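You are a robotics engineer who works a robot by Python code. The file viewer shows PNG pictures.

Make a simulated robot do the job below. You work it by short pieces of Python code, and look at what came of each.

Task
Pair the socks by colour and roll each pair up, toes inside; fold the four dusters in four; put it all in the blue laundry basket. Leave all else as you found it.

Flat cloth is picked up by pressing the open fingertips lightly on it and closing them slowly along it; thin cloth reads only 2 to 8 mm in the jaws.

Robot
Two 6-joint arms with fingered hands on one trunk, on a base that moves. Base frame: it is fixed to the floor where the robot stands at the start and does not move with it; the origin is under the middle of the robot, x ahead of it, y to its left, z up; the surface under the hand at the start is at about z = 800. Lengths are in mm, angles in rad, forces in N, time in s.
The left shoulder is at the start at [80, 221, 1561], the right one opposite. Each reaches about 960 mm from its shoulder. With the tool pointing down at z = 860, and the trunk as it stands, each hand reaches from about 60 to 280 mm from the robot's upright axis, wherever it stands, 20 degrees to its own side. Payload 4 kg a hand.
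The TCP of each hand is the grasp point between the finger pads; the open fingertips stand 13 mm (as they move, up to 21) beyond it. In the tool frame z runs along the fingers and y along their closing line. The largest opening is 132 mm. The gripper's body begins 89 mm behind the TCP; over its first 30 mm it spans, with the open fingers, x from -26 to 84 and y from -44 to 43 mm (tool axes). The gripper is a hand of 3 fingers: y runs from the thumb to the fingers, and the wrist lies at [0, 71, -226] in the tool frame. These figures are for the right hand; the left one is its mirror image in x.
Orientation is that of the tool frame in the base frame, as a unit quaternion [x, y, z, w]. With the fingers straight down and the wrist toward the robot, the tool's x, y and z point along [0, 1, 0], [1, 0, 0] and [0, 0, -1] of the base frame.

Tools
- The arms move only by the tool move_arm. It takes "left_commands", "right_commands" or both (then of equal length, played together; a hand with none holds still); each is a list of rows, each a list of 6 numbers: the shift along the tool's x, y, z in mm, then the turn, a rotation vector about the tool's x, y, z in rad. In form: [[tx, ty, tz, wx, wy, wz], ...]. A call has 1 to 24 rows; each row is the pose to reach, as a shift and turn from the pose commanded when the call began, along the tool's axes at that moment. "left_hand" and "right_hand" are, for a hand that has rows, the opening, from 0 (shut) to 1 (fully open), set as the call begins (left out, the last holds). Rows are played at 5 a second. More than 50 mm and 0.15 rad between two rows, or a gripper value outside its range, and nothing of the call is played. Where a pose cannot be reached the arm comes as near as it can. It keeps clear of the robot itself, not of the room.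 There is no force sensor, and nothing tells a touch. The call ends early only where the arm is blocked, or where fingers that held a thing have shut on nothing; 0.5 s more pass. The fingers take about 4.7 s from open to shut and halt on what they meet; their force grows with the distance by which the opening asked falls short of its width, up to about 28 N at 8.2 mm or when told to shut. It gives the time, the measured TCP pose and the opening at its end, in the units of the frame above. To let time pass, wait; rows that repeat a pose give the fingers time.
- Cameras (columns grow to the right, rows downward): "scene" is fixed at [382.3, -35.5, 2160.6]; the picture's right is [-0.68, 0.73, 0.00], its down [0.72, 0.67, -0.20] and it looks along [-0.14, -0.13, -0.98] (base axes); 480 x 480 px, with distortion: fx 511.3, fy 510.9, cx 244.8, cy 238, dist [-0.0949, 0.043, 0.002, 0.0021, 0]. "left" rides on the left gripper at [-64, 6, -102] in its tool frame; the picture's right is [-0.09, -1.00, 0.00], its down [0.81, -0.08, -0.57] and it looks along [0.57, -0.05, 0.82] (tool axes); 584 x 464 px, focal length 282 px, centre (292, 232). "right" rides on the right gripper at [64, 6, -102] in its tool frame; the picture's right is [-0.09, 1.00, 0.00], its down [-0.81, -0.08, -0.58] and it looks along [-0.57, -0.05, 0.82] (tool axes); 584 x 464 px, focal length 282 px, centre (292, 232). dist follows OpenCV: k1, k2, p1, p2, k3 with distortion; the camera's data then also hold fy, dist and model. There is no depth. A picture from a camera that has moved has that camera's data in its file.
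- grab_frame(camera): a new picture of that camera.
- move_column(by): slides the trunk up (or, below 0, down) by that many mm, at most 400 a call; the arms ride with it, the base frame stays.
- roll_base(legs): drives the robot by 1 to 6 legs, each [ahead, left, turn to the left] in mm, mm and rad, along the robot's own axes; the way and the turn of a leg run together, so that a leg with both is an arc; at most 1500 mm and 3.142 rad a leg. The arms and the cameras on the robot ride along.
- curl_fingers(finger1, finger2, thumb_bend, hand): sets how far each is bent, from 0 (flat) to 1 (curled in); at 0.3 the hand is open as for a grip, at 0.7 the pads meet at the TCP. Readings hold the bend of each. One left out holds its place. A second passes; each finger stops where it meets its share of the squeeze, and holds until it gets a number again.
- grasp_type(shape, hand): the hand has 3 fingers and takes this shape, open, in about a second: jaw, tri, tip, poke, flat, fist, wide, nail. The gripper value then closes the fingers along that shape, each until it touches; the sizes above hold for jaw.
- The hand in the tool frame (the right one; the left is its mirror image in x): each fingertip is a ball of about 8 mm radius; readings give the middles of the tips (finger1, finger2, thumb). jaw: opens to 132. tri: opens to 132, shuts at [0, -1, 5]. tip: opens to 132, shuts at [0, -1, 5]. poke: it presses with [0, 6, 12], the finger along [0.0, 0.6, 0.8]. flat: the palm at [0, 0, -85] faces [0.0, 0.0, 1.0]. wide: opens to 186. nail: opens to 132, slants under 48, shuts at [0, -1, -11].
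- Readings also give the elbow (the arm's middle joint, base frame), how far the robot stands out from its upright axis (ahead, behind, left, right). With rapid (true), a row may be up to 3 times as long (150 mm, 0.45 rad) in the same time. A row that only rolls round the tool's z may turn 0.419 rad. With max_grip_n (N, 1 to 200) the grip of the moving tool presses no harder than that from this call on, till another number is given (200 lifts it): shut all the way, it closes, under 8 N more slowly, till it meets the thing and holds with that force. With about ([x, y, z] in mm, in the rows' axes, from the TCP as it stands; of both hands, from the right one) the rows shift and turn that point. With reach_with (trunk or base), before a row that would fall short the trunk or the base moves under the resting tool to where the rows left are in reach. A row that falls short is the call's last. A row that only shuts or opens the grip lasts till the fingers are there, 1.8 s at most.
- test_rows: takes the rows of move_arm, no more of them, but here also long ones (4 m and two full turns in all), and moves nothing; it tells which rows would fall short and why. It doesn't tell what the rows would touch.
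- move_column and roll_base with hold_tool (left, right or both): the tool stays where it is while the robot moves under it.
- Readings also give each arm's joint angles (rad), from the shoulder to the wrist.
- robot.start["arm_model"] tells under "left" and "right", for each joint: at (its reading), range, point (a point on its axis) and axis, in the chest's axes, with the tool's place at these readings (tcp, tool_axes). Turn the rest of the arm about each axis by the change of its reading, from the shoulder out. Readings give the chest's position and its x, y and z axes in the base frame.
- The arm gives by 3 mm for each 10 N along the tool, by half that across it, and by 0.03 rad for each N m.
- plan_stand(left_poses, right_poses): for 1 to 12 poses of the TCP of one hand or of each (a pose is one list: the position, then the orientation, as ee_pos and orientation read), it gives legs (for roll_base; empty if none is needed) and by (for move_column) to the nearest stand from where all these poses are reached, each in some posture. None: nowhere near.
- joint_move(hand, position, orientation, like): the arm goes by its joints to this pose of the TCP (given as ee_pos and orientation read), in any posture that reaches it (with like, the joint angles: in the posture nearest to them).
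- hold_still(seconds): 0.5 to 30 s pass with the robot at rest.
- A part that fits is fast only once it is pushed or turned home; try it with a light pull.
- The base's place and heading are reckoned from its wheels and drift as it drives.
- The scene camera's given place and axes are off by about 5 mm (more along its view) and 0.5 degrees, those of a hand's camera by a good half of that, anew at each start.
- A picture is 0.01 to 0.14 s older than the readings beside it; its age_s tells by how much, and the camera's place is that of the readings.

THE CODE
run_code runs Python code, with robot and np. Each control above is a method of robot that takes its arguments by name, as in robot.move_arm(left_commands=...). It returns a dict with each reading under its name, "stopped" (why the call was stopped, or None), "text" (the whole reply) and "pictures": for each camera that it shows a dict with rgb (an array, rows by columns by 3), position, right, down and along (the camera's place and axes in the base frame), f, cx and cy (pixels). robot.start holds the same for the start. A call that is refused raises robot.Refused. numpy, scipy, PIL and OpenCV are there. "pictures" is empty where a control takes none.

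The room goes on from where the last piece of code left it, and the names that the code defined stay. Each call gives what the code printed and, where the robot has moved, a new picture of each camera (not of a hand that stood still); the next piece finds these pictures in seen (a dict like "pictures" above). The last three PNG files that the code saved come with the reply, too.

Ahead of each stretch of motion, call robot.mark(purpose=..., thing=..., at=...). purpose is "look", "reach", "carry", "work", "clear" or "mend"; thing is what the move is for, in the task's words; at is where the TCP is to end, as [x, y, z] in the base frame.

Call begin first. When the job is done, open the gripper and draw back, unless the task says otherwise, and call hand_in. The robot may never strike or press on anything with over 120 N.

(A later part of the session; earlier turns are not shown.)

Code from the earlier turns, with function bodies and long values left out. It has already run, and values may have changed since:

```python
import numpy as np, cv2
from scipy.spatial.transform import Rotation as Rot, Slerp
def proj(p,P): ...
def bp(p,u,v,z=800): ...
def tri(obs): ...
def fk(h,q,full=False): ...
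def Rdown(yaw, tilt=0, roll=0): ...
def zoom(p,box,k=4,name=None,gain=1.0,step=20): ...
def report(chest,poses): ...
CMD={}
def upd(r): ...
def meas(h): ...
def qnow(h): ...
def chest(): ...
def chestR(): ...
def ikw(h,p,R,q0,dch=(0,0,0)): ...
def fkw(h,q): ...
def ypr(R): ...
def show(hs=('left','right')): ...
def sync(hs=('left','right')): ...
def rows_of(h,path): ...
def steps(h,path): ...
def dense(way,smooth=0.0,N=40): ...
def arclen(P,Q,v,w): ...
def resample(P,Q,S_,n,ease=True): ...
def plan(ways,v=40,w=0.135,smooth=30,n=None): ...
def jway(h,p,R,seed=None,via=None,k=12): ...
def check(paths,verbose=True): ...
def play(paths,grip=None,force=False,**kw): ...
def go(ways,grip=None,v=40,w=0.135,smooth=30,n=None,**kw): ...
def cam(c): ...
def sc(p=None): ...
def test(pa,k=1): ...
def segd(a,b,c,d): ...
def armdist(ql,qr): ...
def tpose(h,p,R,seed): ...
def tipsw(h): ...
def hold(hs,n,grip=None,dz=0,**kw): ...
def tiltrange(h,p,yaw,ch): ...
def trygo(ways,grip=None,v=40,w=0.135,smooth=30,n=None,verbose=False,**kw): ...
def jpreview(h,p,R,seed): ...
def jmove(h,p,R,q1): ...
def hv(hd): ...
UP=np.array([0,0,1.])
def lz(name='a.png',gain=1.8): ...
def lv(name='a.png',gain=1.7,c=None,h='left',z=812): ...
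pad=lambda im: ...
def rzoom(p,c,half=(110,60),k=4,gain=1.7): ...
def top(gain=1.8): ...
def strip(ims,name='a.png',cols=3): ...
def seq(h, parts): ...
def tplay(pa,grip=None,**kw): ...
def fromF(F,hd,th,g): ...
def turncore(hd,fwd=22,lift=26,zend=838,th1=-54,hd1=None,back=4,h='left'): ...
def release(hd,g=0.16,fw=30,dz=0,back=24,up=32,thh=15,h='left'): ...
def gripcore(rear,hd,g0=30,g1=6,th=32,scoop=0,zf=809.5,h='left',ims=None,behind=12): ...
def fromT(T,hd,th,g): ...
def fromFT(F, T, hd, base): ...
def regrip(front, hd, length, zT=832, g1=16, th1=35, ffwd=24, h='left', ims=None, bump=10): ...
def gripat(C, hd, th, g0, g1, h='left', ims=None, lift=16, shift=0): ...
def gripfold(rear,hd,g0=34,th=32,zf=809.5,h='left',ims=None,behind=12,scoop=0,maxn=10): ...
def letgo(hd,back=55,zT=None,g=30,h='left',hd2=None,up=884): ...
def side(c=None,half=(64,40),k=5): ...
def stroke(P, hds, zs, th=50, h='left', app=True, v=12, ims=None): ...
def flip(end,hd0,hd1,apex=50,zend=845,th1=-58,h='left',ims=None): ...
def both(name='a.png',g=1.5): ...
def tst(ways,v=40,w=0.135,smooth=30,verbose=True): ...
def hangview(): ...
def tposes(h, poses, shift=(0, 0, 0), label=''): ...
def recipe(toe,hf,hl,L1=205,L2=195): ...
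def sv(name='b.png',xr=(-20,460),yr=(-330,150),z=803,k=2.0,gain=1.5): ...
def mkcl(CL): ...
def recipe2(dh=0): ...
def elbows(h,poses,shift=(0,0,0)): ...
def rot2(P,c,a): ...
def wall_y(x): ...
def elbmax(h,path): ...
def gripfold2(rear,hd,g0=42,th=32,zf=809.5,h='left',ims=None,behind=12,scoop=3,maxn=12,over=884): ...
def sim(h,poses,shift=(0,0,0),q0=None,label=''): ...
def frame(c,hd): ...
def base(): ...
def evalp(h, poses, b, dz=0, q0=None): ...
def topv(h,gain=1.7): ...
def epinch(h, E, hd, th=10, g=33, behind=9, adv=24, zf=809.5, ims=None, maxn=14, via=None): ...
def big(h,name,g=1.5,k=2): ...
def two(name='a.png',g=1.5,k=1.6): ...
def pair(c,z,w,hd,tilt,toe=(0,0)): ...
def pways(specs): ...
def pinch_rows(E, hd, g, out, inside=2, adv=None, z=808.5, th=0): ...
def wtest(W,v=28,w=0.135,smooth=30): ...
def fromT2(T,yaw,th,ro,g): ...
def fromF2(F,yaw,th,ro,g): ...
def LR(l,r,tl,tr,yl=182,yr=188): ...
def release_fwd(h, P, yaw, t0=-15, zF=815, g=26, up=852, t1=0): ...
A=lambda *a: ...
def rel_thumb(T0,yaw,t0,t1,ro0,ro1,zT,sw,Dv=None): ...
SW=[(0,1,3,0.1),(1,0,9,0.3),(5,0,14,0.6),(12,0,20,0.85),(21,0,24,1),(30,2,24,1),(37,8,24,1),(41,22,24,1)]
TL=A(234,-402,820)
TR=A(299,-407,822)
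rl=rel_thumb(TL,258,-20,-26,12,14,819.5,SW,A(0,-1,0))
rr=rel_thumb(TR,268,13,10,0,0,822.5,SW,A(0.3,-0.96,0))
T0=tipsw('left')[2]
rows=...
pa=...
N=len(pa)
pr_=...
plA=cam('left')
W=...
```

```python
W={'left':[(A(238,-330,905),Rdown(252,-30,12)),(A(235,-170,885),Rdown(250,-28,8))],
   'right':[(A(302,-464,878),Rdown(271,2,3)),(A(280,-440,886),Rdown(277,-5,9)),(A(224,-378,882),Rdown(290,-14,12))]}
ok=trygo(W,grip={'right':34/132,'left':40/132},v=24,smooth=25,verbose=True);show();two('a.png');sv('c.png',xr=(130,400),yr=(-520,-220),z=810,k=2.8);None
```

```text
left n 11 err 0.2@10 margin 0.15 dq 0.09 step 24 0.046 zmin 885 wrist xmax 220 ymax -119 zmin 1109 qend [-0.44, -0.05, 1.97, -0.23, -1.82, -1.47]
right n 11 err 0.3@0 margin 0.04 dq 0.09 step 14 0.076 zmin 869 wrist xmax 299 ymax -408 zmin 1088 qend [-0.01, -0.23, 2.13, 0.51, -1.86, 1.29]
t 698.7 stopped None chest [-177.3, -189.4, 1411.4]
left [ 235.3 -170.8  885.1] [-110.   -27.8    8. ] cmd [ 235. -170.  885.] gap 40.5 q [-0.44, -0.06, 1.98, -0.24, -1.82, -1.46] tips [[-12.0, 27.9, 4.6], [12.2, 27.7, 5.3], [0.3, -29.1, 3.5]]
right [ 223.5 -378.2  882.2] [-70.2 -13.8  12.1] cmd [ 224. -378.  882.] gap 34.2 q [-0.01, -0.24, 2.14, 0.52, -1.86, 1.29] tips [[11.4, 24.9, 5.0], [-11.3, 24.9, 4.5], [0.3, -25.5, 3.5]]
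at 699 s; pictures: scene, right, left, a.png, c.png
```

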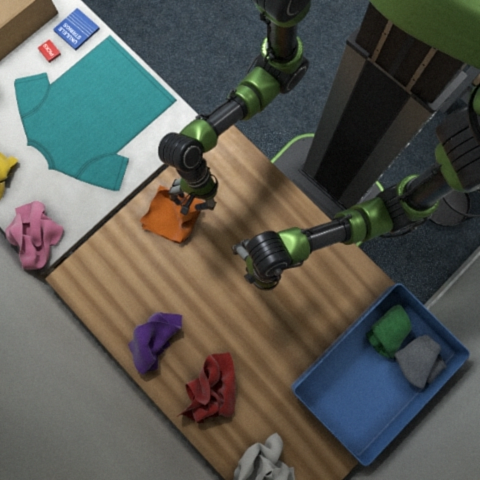

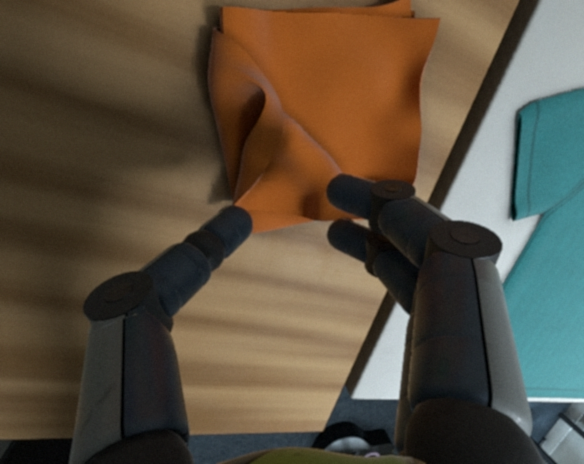

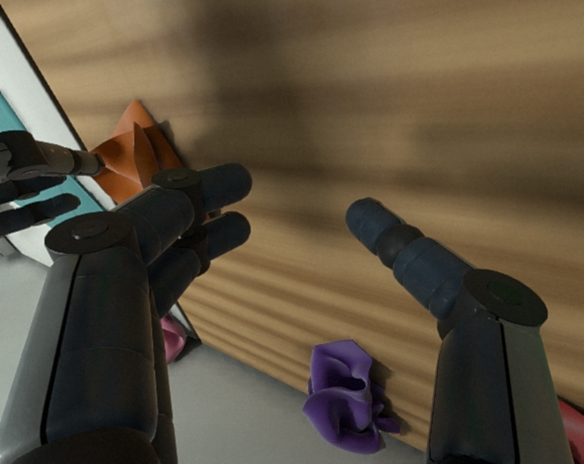

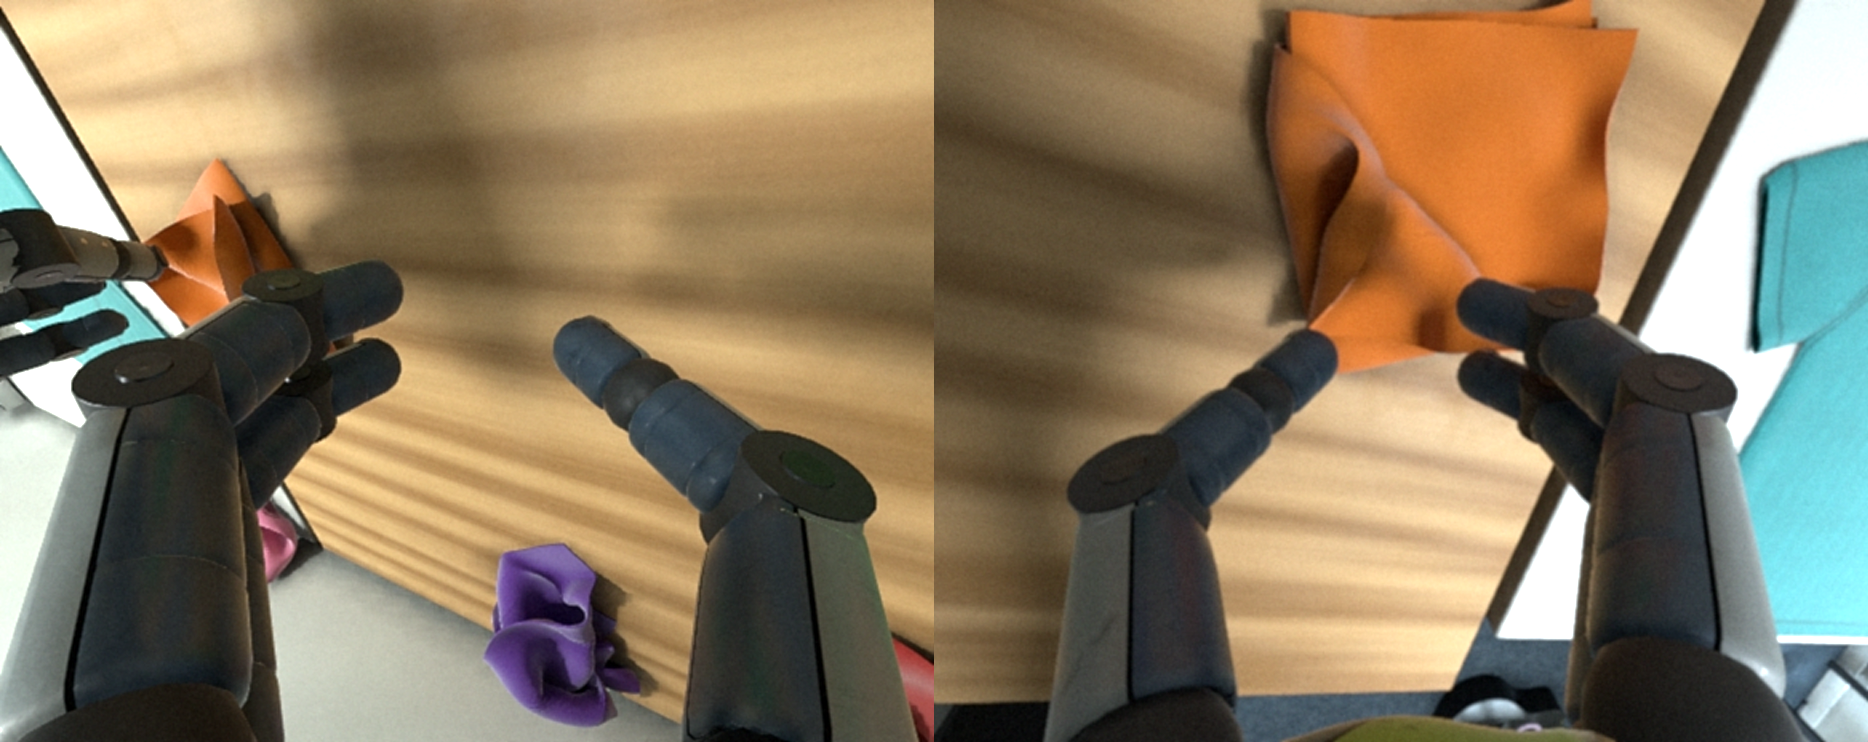

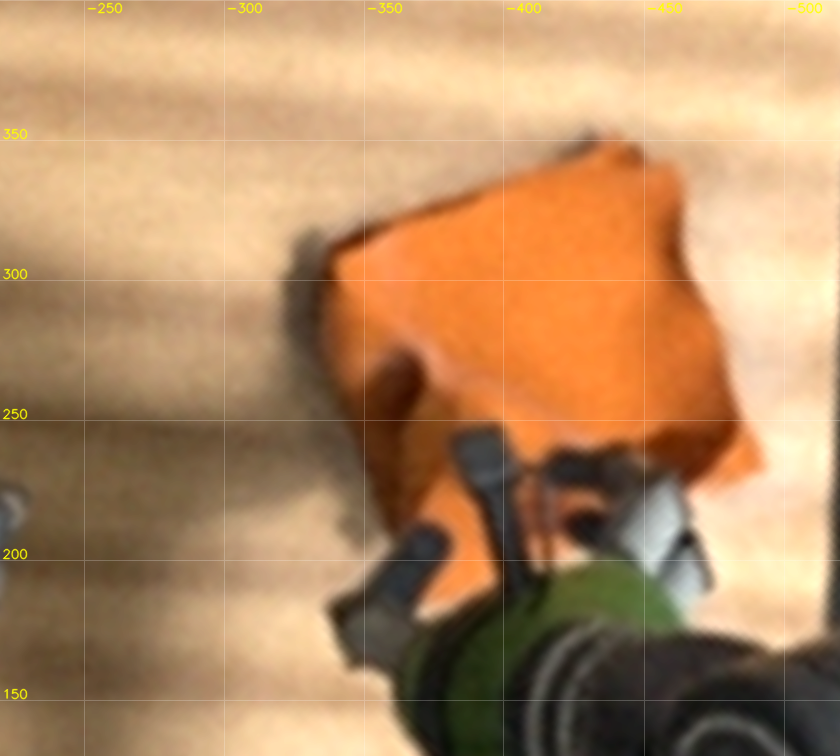

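```python
pl=cam('left');pr=cam('right')
print('A',tri([(plA,518,96),(pl,135.5,122)]))
Apt=tri([(plA,518,96),(pl,135.5,122)])[0];print(proj(pr,Apt))
for nm,u,v,z in [('D',439,18,808),('F',222,8,812),('Fo',216,28,820),('L',416,180,818)]: print(nm,np.round(bp(pr,u,v,z)))
print('M',np.round(bp(plA,492,34,806)),'R',np.round(bp(plA,270,117,806)))
strip([zoom(pr,(190,0,450,250),3,gain=1.7,step=20),zoom(plA,(260,20,530,280),3,gain=1.7,step=20)],'a.png')
```

```text
A (array([ 197.59442345, -348.48639278,  822.88175695]), [array([-1.2,  2.4]), array([-0.2, -1. ])])
[211.98867555 218.08387883]
D [ 345. -462.  808.]
F [ 308. -336.  812.]
Fo [ 296. -335.  820.]
L [ 249. -482.  818.]
M [ 181. -365.  806.] R [ 230. -484.  806.]
at 699 s; pictures: a.png
```

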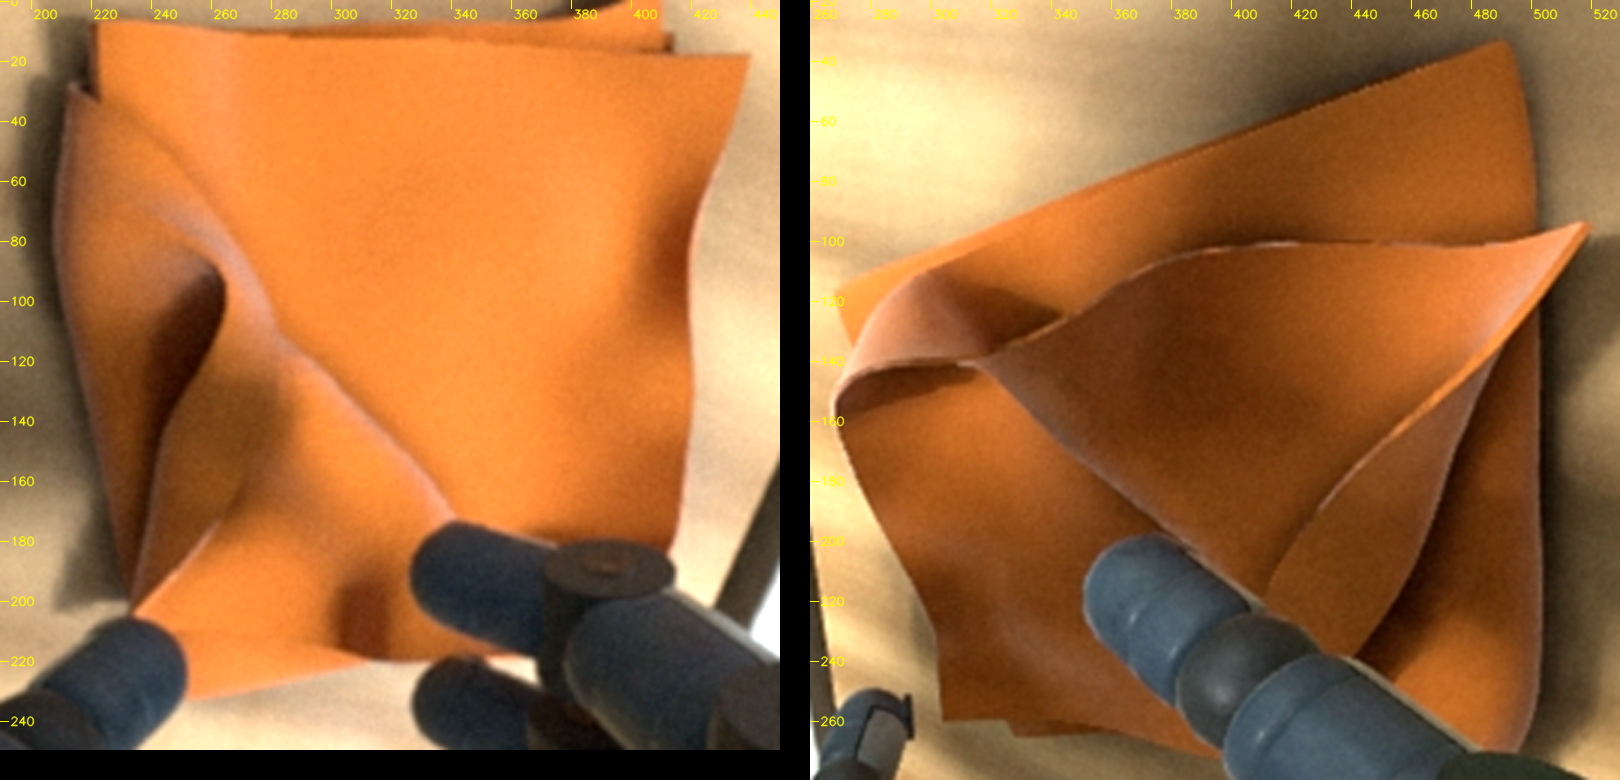

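```python
yw,tl,ro=298,-16,11
Ts=A(189.5,-333,814)
p0,R0=fromT2(Ts,yw,tl,ro,30)
Tp=[A(193,-339.5,814),A(196.5,-346,815.5),A(199.5,-352,818),A(202.5,-357.5,820.5),A(205.5,-363,822)]
rows=[fromT2(T,yw,tl,ro,30-27*(i+1)/5) for i,T in enumerate(Tp)]
ok=trygo({'right':[(p0+A(0,0,26),R0),(p0,R0)]},grip={'right':30/132},v=16,smooth=14)
ims=[topv('right'),zoom(cam('left'),(70,70,200,200),3,gain=1.9,step=0)]
if ok: ok=tplay({'right':rows+[rows[-1]]},{'right':0},max_grip_n=12)
ims+=[topv('right'),zoom(cam('left'),(70,70,200,200),3,gain=1.9,step=0)];strip(ims,'a.png',cols=2);show(['right'])
```

```text
t 703.1 stopped None chest [-177.7, -189.2, 1411.4]
right [ 208.6 -371.8  828.8] [-62.2 -16.2  11.1] cmd [ 209.1 -371.3  828.7] gap 0.0 q [-0.05, -0.29, 2.03, 0.46, -1.76, 1.12] tips [[11.7, 7.5, 6.5], [-11.7, 3.8, 6.7], [-0.1, -5.5, 5.9]]
at 703 s; pictures: scene, right, a.png
```

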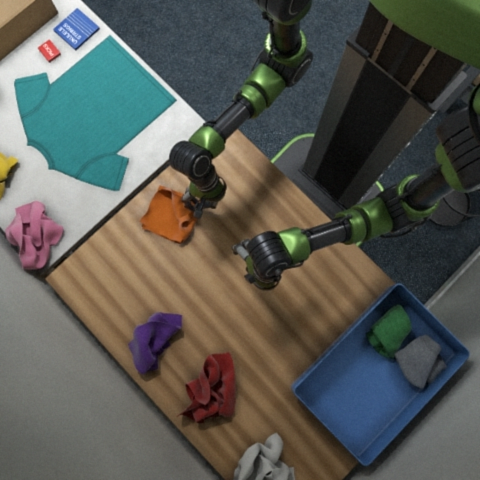

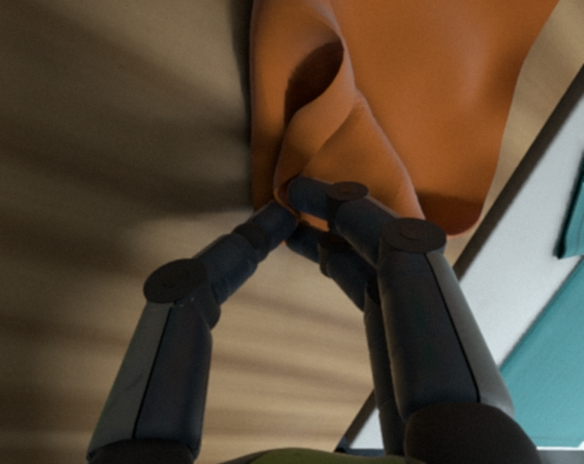

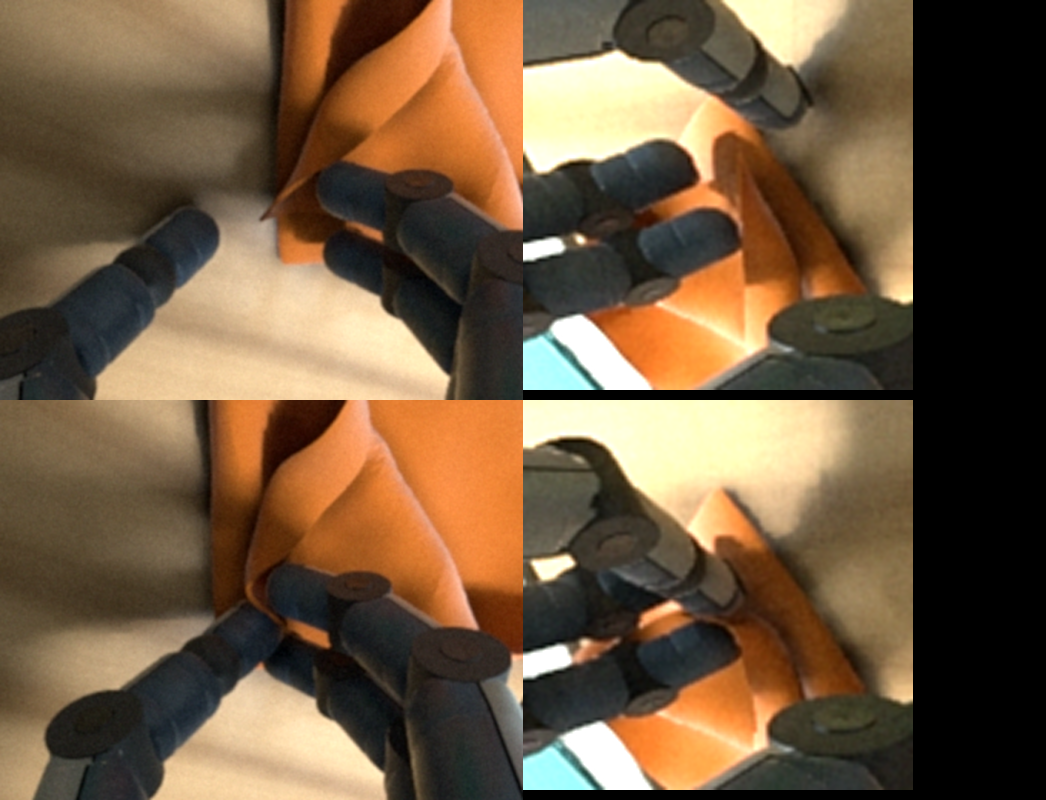

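```python
robot.mark(purpose='work',thing='orange duster: last corner',at=[324,-441,832])
W={'right':[(A(220,-377,858),Rdown(297,-16,12)),(A(253,-396,882),Rdown(294,-14,14)),(A(289,-418,876),Rdown(291,-11,14)),(A(313,-434,852),Rdown(289,-8,13)),(A(324,-441,832),Rdown(288,-6,12))]}
ok=trygo(W,v=15,smooth=18,verbose=True);show(['right']);big('right','a.png');sv('c.png',xr=(130,400),yr=(-520,-220),z=810,k=2.8);None
```

```text
right n 13 err 0.2@0 margin 0.09 dq 0.07 step 15 0.027 zmin 832 wrist xmax 294 ymax -400 zmin 1059 qend [0.22, 0.07, 1.67, 0.63, -1.86, 1.09]
t 706.2 stopped None chest [-176.8, -189.5, 1411.4]
right [ 323.6 -441.6  832.8] [-72.   -6.2  12.1] cmd [ 324. -441.  832.] gap 0.0 q [0.22, 0.05, 1.69, 0.63, -1.86, 1.09] tips [[11.9, 7.0, 5.6], [-11.9, 1.9, 5.7], [-0.3, -2.3, 4.7]]
at 706 s; pictures: scene, right, a.png, c.png
```

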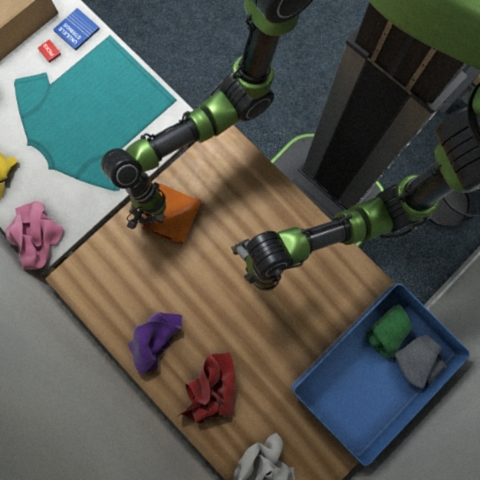

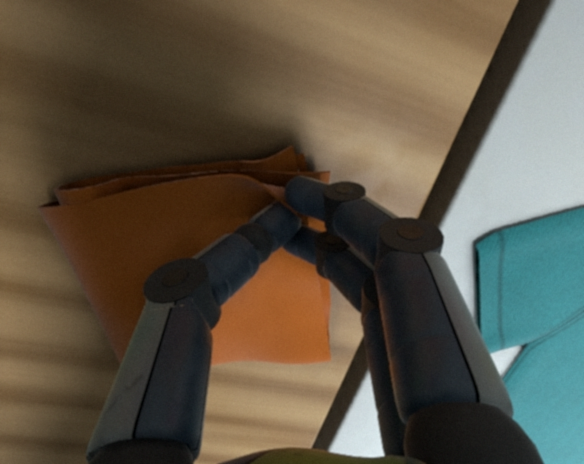

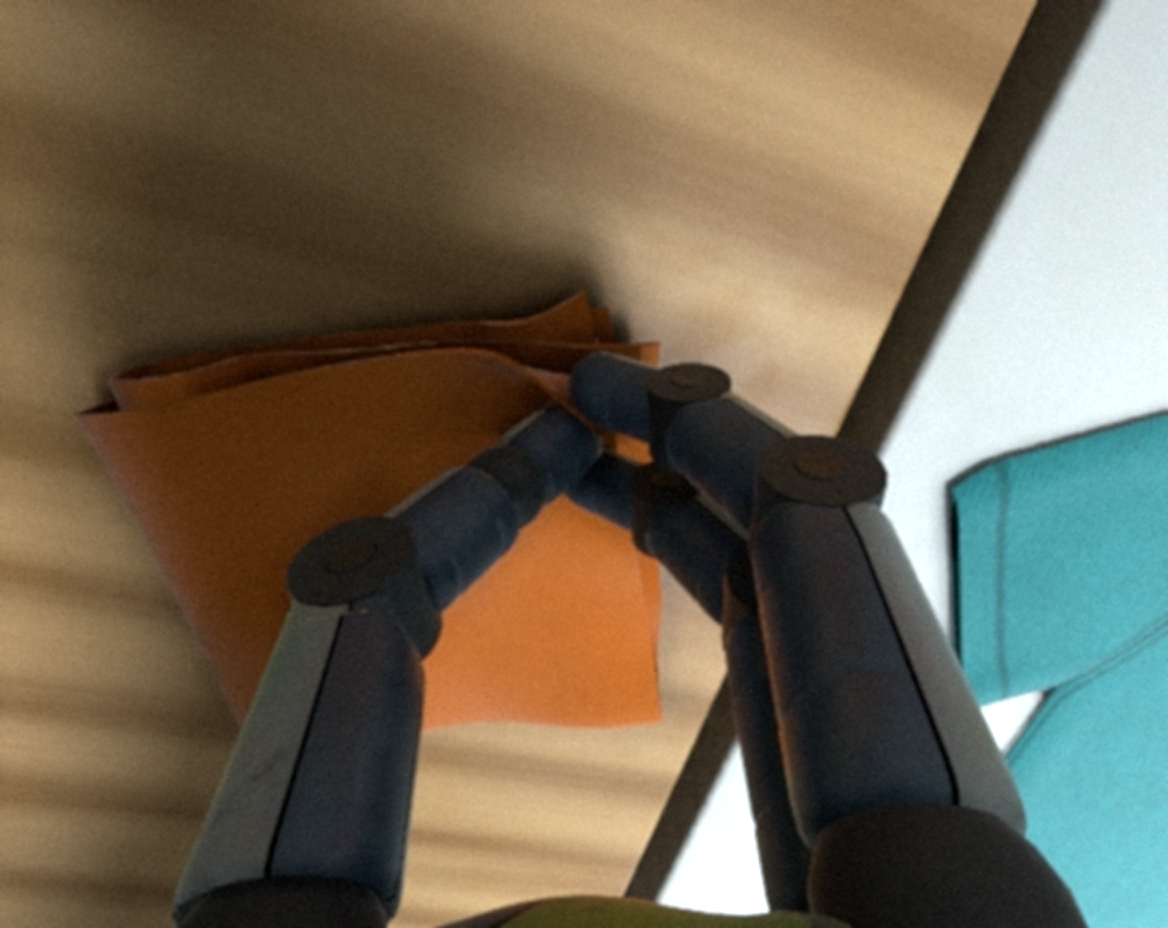

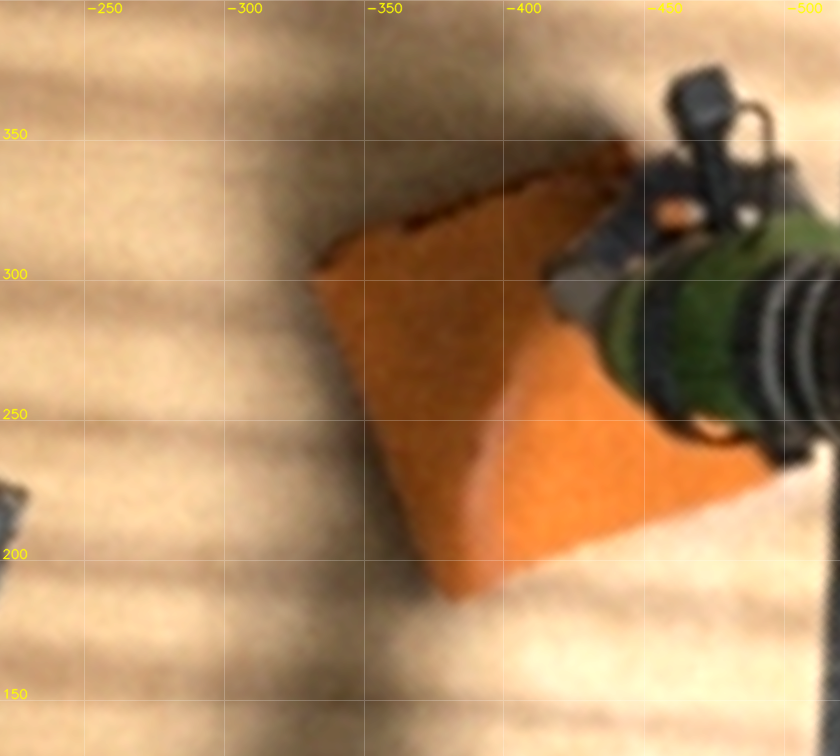

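```python
robot.mark(purpose='clear',thing='orange duster',at=[345,-462,870])
TR=A(326,-434,824)
rr=rel_thumb(TR,288,-6,-8,12,12,823.5,[(0,1,3,0.2),(1,0,9,0.4),(4,0,14,0.6),(9,1,19,0.8),(15,4,23,1),(20,12,23,1),(23,28,23,1)],hv(315))
ok=tplay({'right':rr},{'right':24/132})
im=topv('right')
robot.mark(purpose='reach',thing='orange duster, folded side',at=[243,-335,862])
W={'right':[(A(362,-470,885),Rdown(275,-8,12)),(A(400,-470,900),Rdown(250,-4,6))],
   'left':[(A(240,-270,880),Rdown(258,-28,6)),(A(242,-340,858),Rdown(266,-30,6))]}
ok=ok and trygo(W,grip={'left':44/132},v=24,verbose=True);show();big('left','a.png');sv('c.png',xr=(130,400),yr=(-520,-220),z=810,k=2.8);strip([im],'b.png')
```

```text
right n 9 err 0.1@8 margin 0.10 dq 0.09 step 12 0.086 zmin 864 wrist xmax 359 ymax -513 zmin 1093 qend [0.22, 0.27, 1.61, 0.62, -1.67, 1.79]
left n 9 err 0.1@8 margin 0.12 dq 0.09 step 22 0.042 zmin 858 wrist xmax 226 ymax -133 zmin 1088 qend [-0.78, 0.2, 1.59, -0.19, -1.84, -0.84]
t 710.7 stopped None chest [-176.4, -190.1, 1411.4]
left [ 242.8 -341.4  857.9] [-94.  -29.8   6. ] cmd [ 242. -340.  858.] gap 44.0 q [-0.78, 0.19, 1.6, -0.2, -1.84, -0.84] tips [[-11.7, 29.4, 5.4], [12.7, 29.7, 5.6], [0.3, -30.5, 3.9]]
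right [ 399.7 -471.   900.2] [-109.8   -3.7    6.1] cmd [ 400. -470.  900.] gap 24.0 q [0.22, 0.26, 1.64, 0.62, -1.68, 1.78] tips [[12.2, 19.5, 5.0], [-11.9, 20.1, 5.6], [-0.3, -20.9, 4.1]]
at 711 s; pictures: scene, right, left, a.png, c.png, b.png
```

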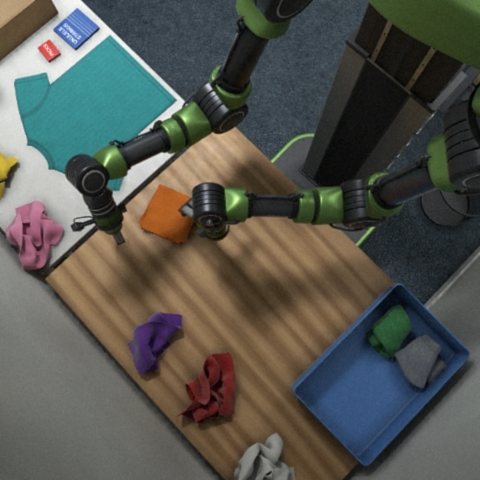

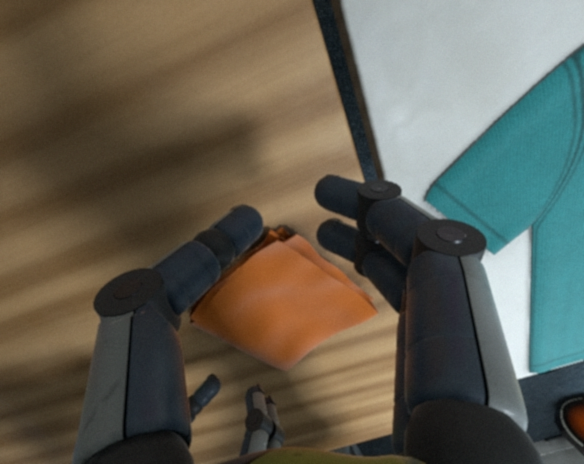

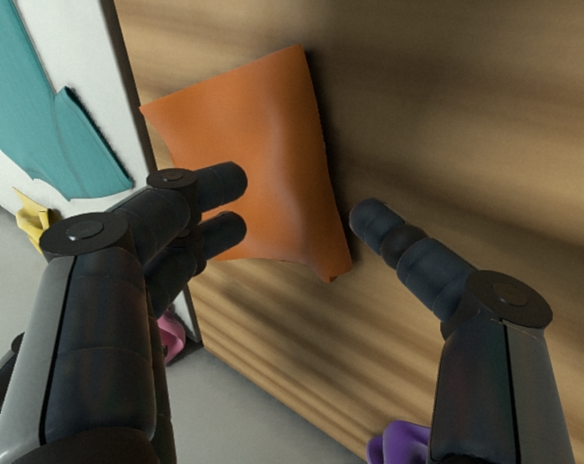

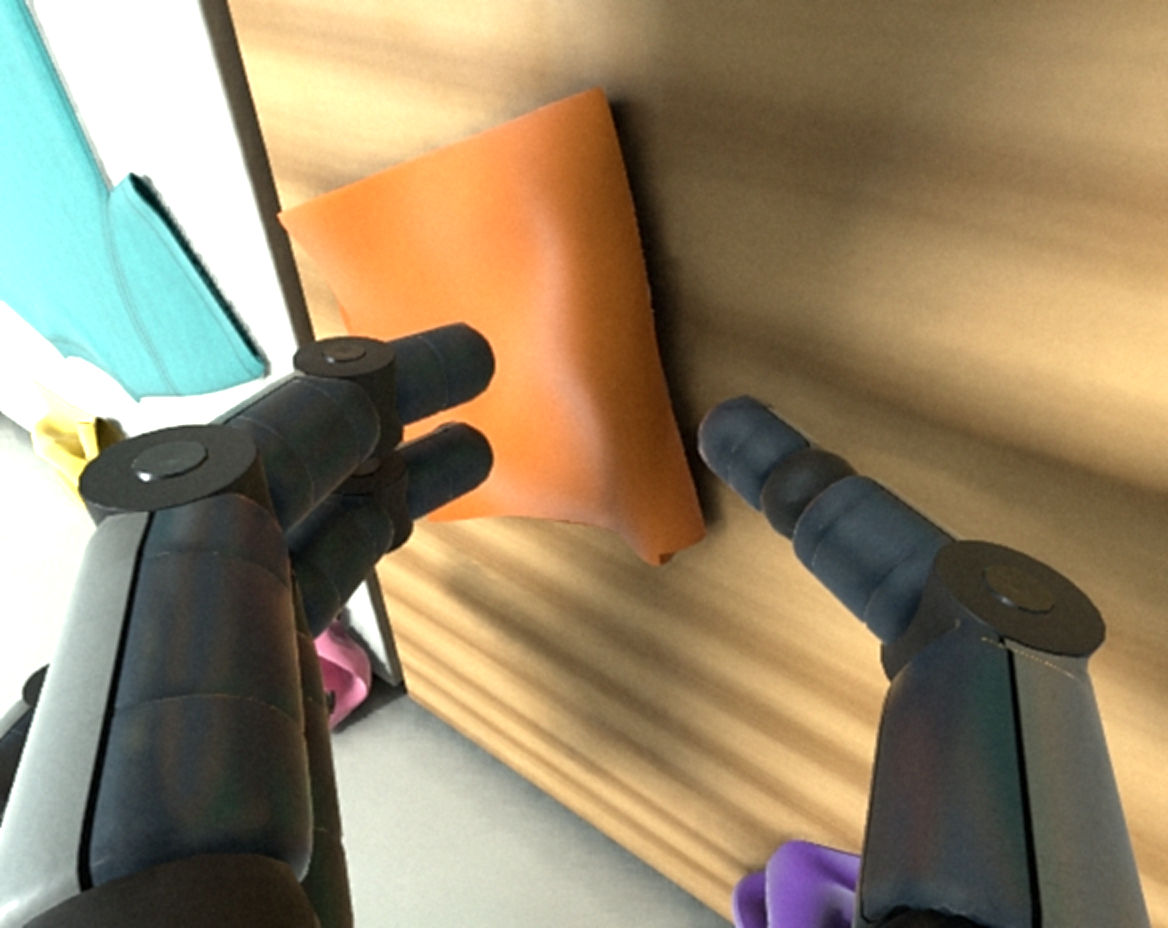

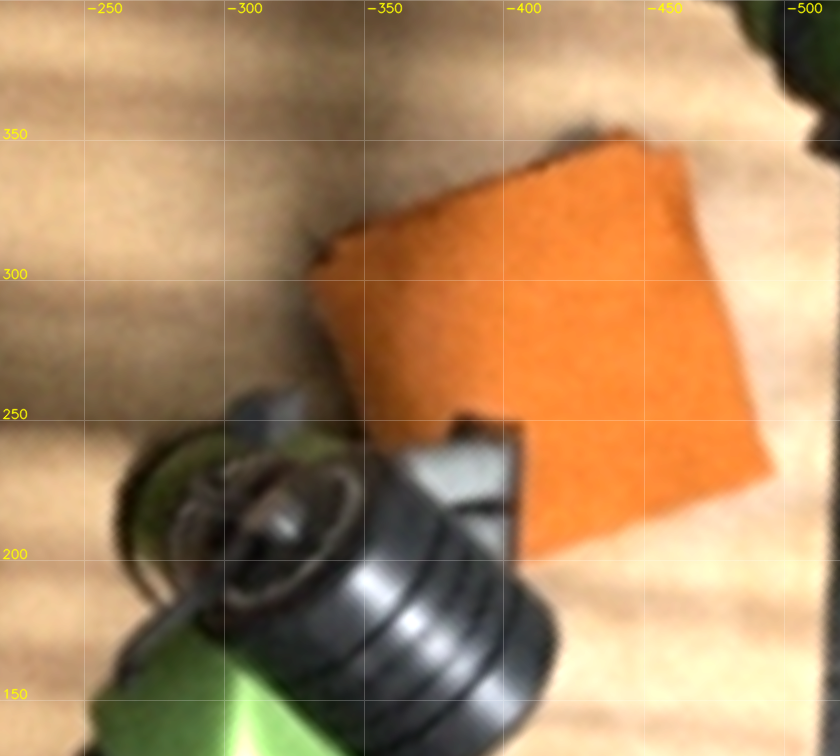

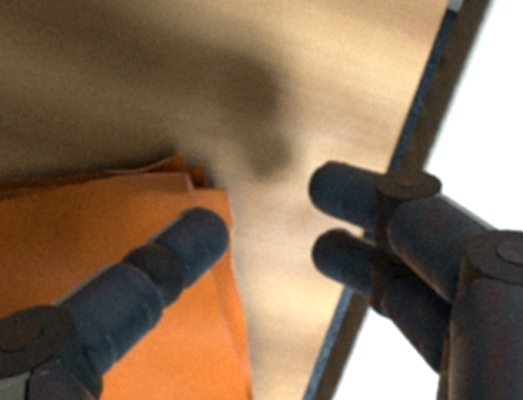

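```python
pl=cam('left');print([np.round(bp(pl,u,v,808)) for u,v in [(303,48),(325,150),(340,220),(352,266)]])
robot.mark(purpose='reach',thing='orange duster, folded side',at=[237,-386,818])
yw,tl,ro=268,-19,4
Ts=A(238,-339,809.3);Y=hv(yw)
p0,R0=fromT2(Ts,yw,tl,ro,40)
n=7;rows=[fromT2(Ts+Y*37*(i+1)/n+UP*(1.5 if i>3 else 0),yw,tl-0.9*(i+1),ro,40-35*(i+1)/n) for i in range(n)]
ok=trygo({'left':[(p0+A(0,2,14),R0),(p0,R0)]},grip={'left':40/132},v=14,smooth=12,verbose=True)
ims=[topv('left')]
if ok: ok=tplay({'left':rows+[rows[-1]]},{'left':0},max_grip_n=16)
ims+=[topv('left')];show(['left'])
if ok:
    robot.mark(purpose='carry',thing='orange duster',at=[240,-380,880])
    ok=trygo({'left':[(A(237,-386,845),Rdown(268,-24,4)),(A(240,-384,880),Rdown(268,-22,6))]},v=14)
ims+=[topv('left'),zoom(cam('right'),(150,200,400,464),1.5,gain=1.7,step=0)];strip(ims,'a.png',cols=2);show(['left'])
```

```text
[array([ 187., -367.,  808.]), array([ 231., -350.,  808.]), array([ 272., -336.,  808.]), array([ 305., -322.,  808.])]
left n 5 err 0.1@4 margin 0.09 dq 0.09 step 11 0.069 zmin 823 wrist xmax 222 ymax -302 zmin 1058 qend [-0.88, 0.34, 1.3, -0.3, -1.88, -0.74]
t 714.3 stopped None chest [-176.3, -190.4, 1411.4]
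left [ 236.9 -386.4  819.8] [-91.9 -25.3   4.2] cmd [ 236.1 -384.7  819.3] gap 0.0 q [-0.88, 0.32, 1.32, -0.22, -1.8, -0.72] tips [[-12.1, 9.1, 7.1], [12.7, 5.8, 7.3], [0.4, -10.5, 6.0]]
t 716.1 stopped None chest [-176.1, -190.6, 1411.4]
left [ 241.1 -385.8  879.9] [-92.1 -22.    6. ] cmd [ 240. -384.  880.] gap 0.0 q [-0.9, 0.35, 1.46, -0.29, -1.98, -0.74] tips [[-12.1, 7.7, 6.7], [11.4, 5.7, 6.6], [-0.5, -10.3, 5.3]]
at 716 s; pictures: scene, left, a.png
```

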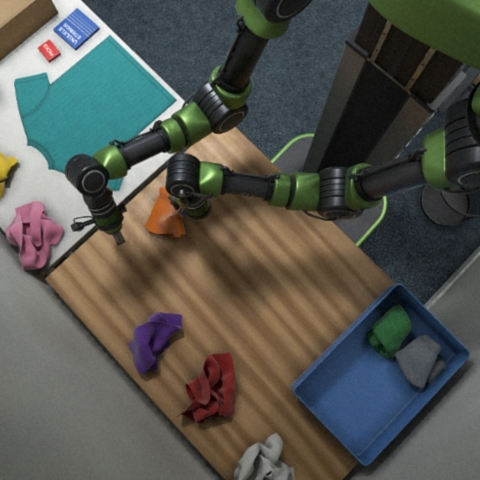

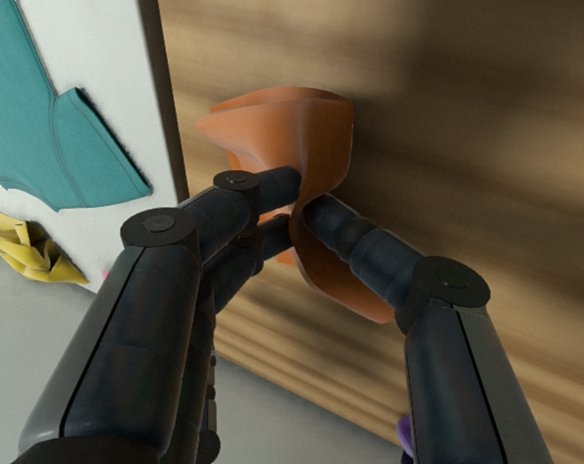

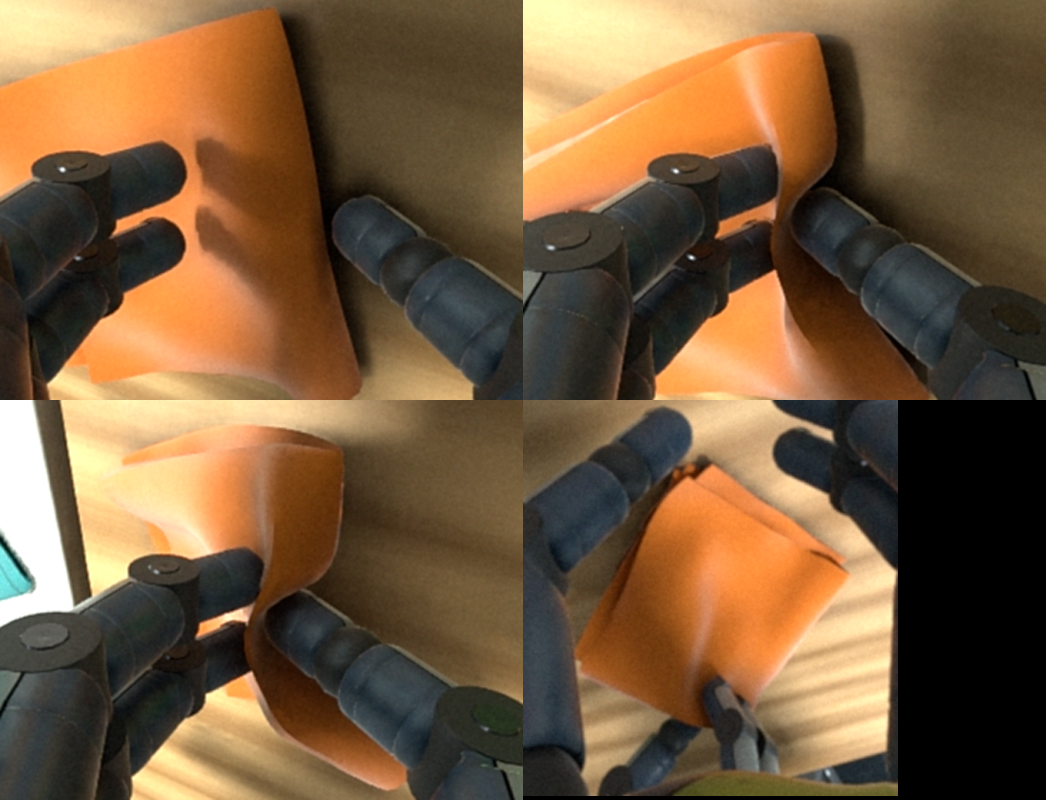

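```python
robot.mark(purpose='carry',thing='orange duster',at=[270,222,1040])
W={'left':[(A(246,-340,935),Rdown(264,-28,10)),(A(256,-160,1010),Rdown(258,-32,12)),(A(264,60,1055),Rdown(254,-30,10)),(A(270,200,1056),Rdown(252,-26,6)),(A(270,218,1020),Rdown(252,-24,4))],
   'right':[(A(410,-400,905),Rdown(240,-2,4)),(A(420,-260,895),Rdown(225,0,0))]}
wtest(W,v=38,smooth=50)
```

```text
left n 19 err 85.5@13 margin 0.00 dq 0.16 step 37 0.068 zmin 897 wrist xmax 263 ymax 248 zmin 1130 qend [0.54, 0.27, 2.01, -0.16, -2.01, -2.47]
right n 19 err 0.2@2 margin 0.35 dq 0.05 step 12 0.030 zmin 895 wrist xmax 370 ymax -310 zmin 1121 qend [-0.21, 0.29, 1.56, 0.38, -1.26, 2.56]
    ['left hand would fall short: row 3, 4, 5, 6, 7, 8, 9, 10, 11, 12, 13, 14, 15, 16, 17, 18, 19 (row 3: joint 5 at its end (1 is at the shoulder); short by 38.0 mm and 0.035 rad; the last pose is in reach with the trunk move'] (97, array([  19.,  103., 1061.]))
at 716 s; pictures: scene
```

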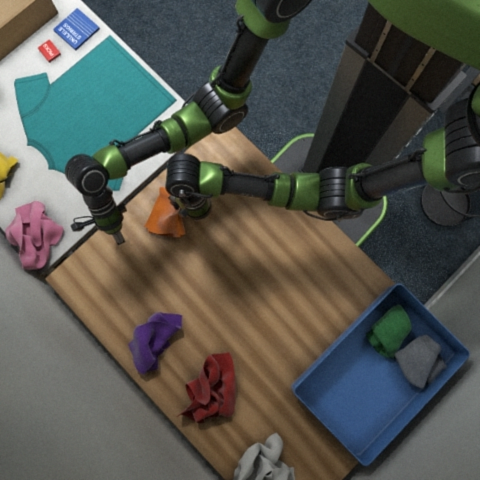

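```python
def shoulder(h):
    return (fk(h,qnow(h),True)[2]@chestR().T+chest())[1]
def leanR(h,p,R,deg):
    s=shoulder(h);d=np.array([p[0]-s[0],p[1]-s[1],0]);d/=np.linalg.norm(d)
    ax=np.cross([0,0,-1.],d);return Rot.from_rotvec(ax*np.radians(deg)).as_matrix()@R
def autolean(h,way,q5=1.93,verbose=True):
    q=qnow(h);out=[];Ls=[];pp,Rp=CMD[h]
    for p,R in way:
        for deg in np.arange(0,62,2):
            R2=leanR(h,p,R,deg);q2=q.copy()
            for f in (0.33,0.66,1):
                Ri=Rp@Rot.from_rotvec(Rot.from_matrix(Rp.T@R2).as_rotvec()*f).as_matrix()
                q2,e=ikw(h,pp+(p-pp)*f,Ri,q2)
            if e<1 and abs(q2[4])<q5: break
        out.append((np.array(p,float),R2));Ls.append(int(deg));q=q2;pp,Rp=np.array(p,float),R2
    if verbose: print(h,'leans',Ls,[ypr(R).tolist() for p,R in out])
    return out
print(shoulder('left'),shoulder('right'))
W['left']=autolean('left',[(A(246,-340,925),Rdown(262,-28,4)),(A(256,-170,985),Rdown(256,-28,4)),(A(264,50,1042),Rdown(252,-26,4)),(A(270,195,1044),Rdown(252,-24,2)),(A(270,218,1005),Rdown(252,-24,2))])
wtest(W,v=38,smooth=50)
```

```text
[ -98.97106154   32.16713136 1411.49156931] [-101.40436795 -409.50670068 1411.66439089]
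left leans [8, 14, 18, 16, 6] [[-101.7, -32.9, 11.4], [-111.8, -30.9, 19.7], [-114.8, -18.6, 21.7], [-111.9, -12.9, 14.2], [-109.7, -19.7, 6.5]]
left n 19 err 0.1@1 margin 0.05 dq 0.18 step 37 0.131 zmin 895 wrist xmax 249 ymax 235 zmin 1127 qend [0.53, 0.21, 2.05, -0.17, -1.92, -2.47]
right n 19 err 0.2@2 margin 0.35 dq 0.05 step 12 0.030 zmin 895 wrist xmax 370 ymax -310 zmin 1121 qend [-0.21, 0.29, 1.56, 0.38, -1.26, 2.56]
    ['every row is in reach'] (111, array([  -0.,   90., 1052.]))
at 716 s; pictures: scene
```

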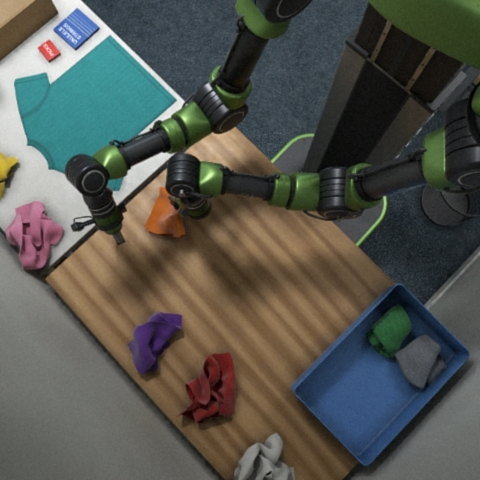

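```python
ok=trygo(W,v=36,smooth=50);show();two('a.png');sv('c.png',xr=(-20,440),yr=(100,420),z=810,k=2);None
```

```text
t 721.4 stopped None chest [-176.1, -187.9, 1411.4]
left [ 270.1  216.6 1005.5] [-109.6  -19.7    6.6] cmd [ 270.  218. 1005.] gap 0.0 q [0.53, 0.2, 2.07, -0.17, -1.93, -2.47] tips [[-12.1, 7.7, 6.7], [11.7, 6.0, 7.3], [-0.5, -10.3, 5.3]]
right [ 420.1 -260.3  895.5] [-1.348e+02 -1.000e-01  0.000e+00] cmd [ 420. -260.  895.] gap 24.0 q [-0.22, 0.28, 1.58, 0.38, -1.27, 2.56] tips [[12.2, 19.5, 5.0], [-11.9, 20.1, 5.6], [-0.3, -20.9, 4.1]]
at 722 s; pictures: scene, right, left, a.png, c.png
```

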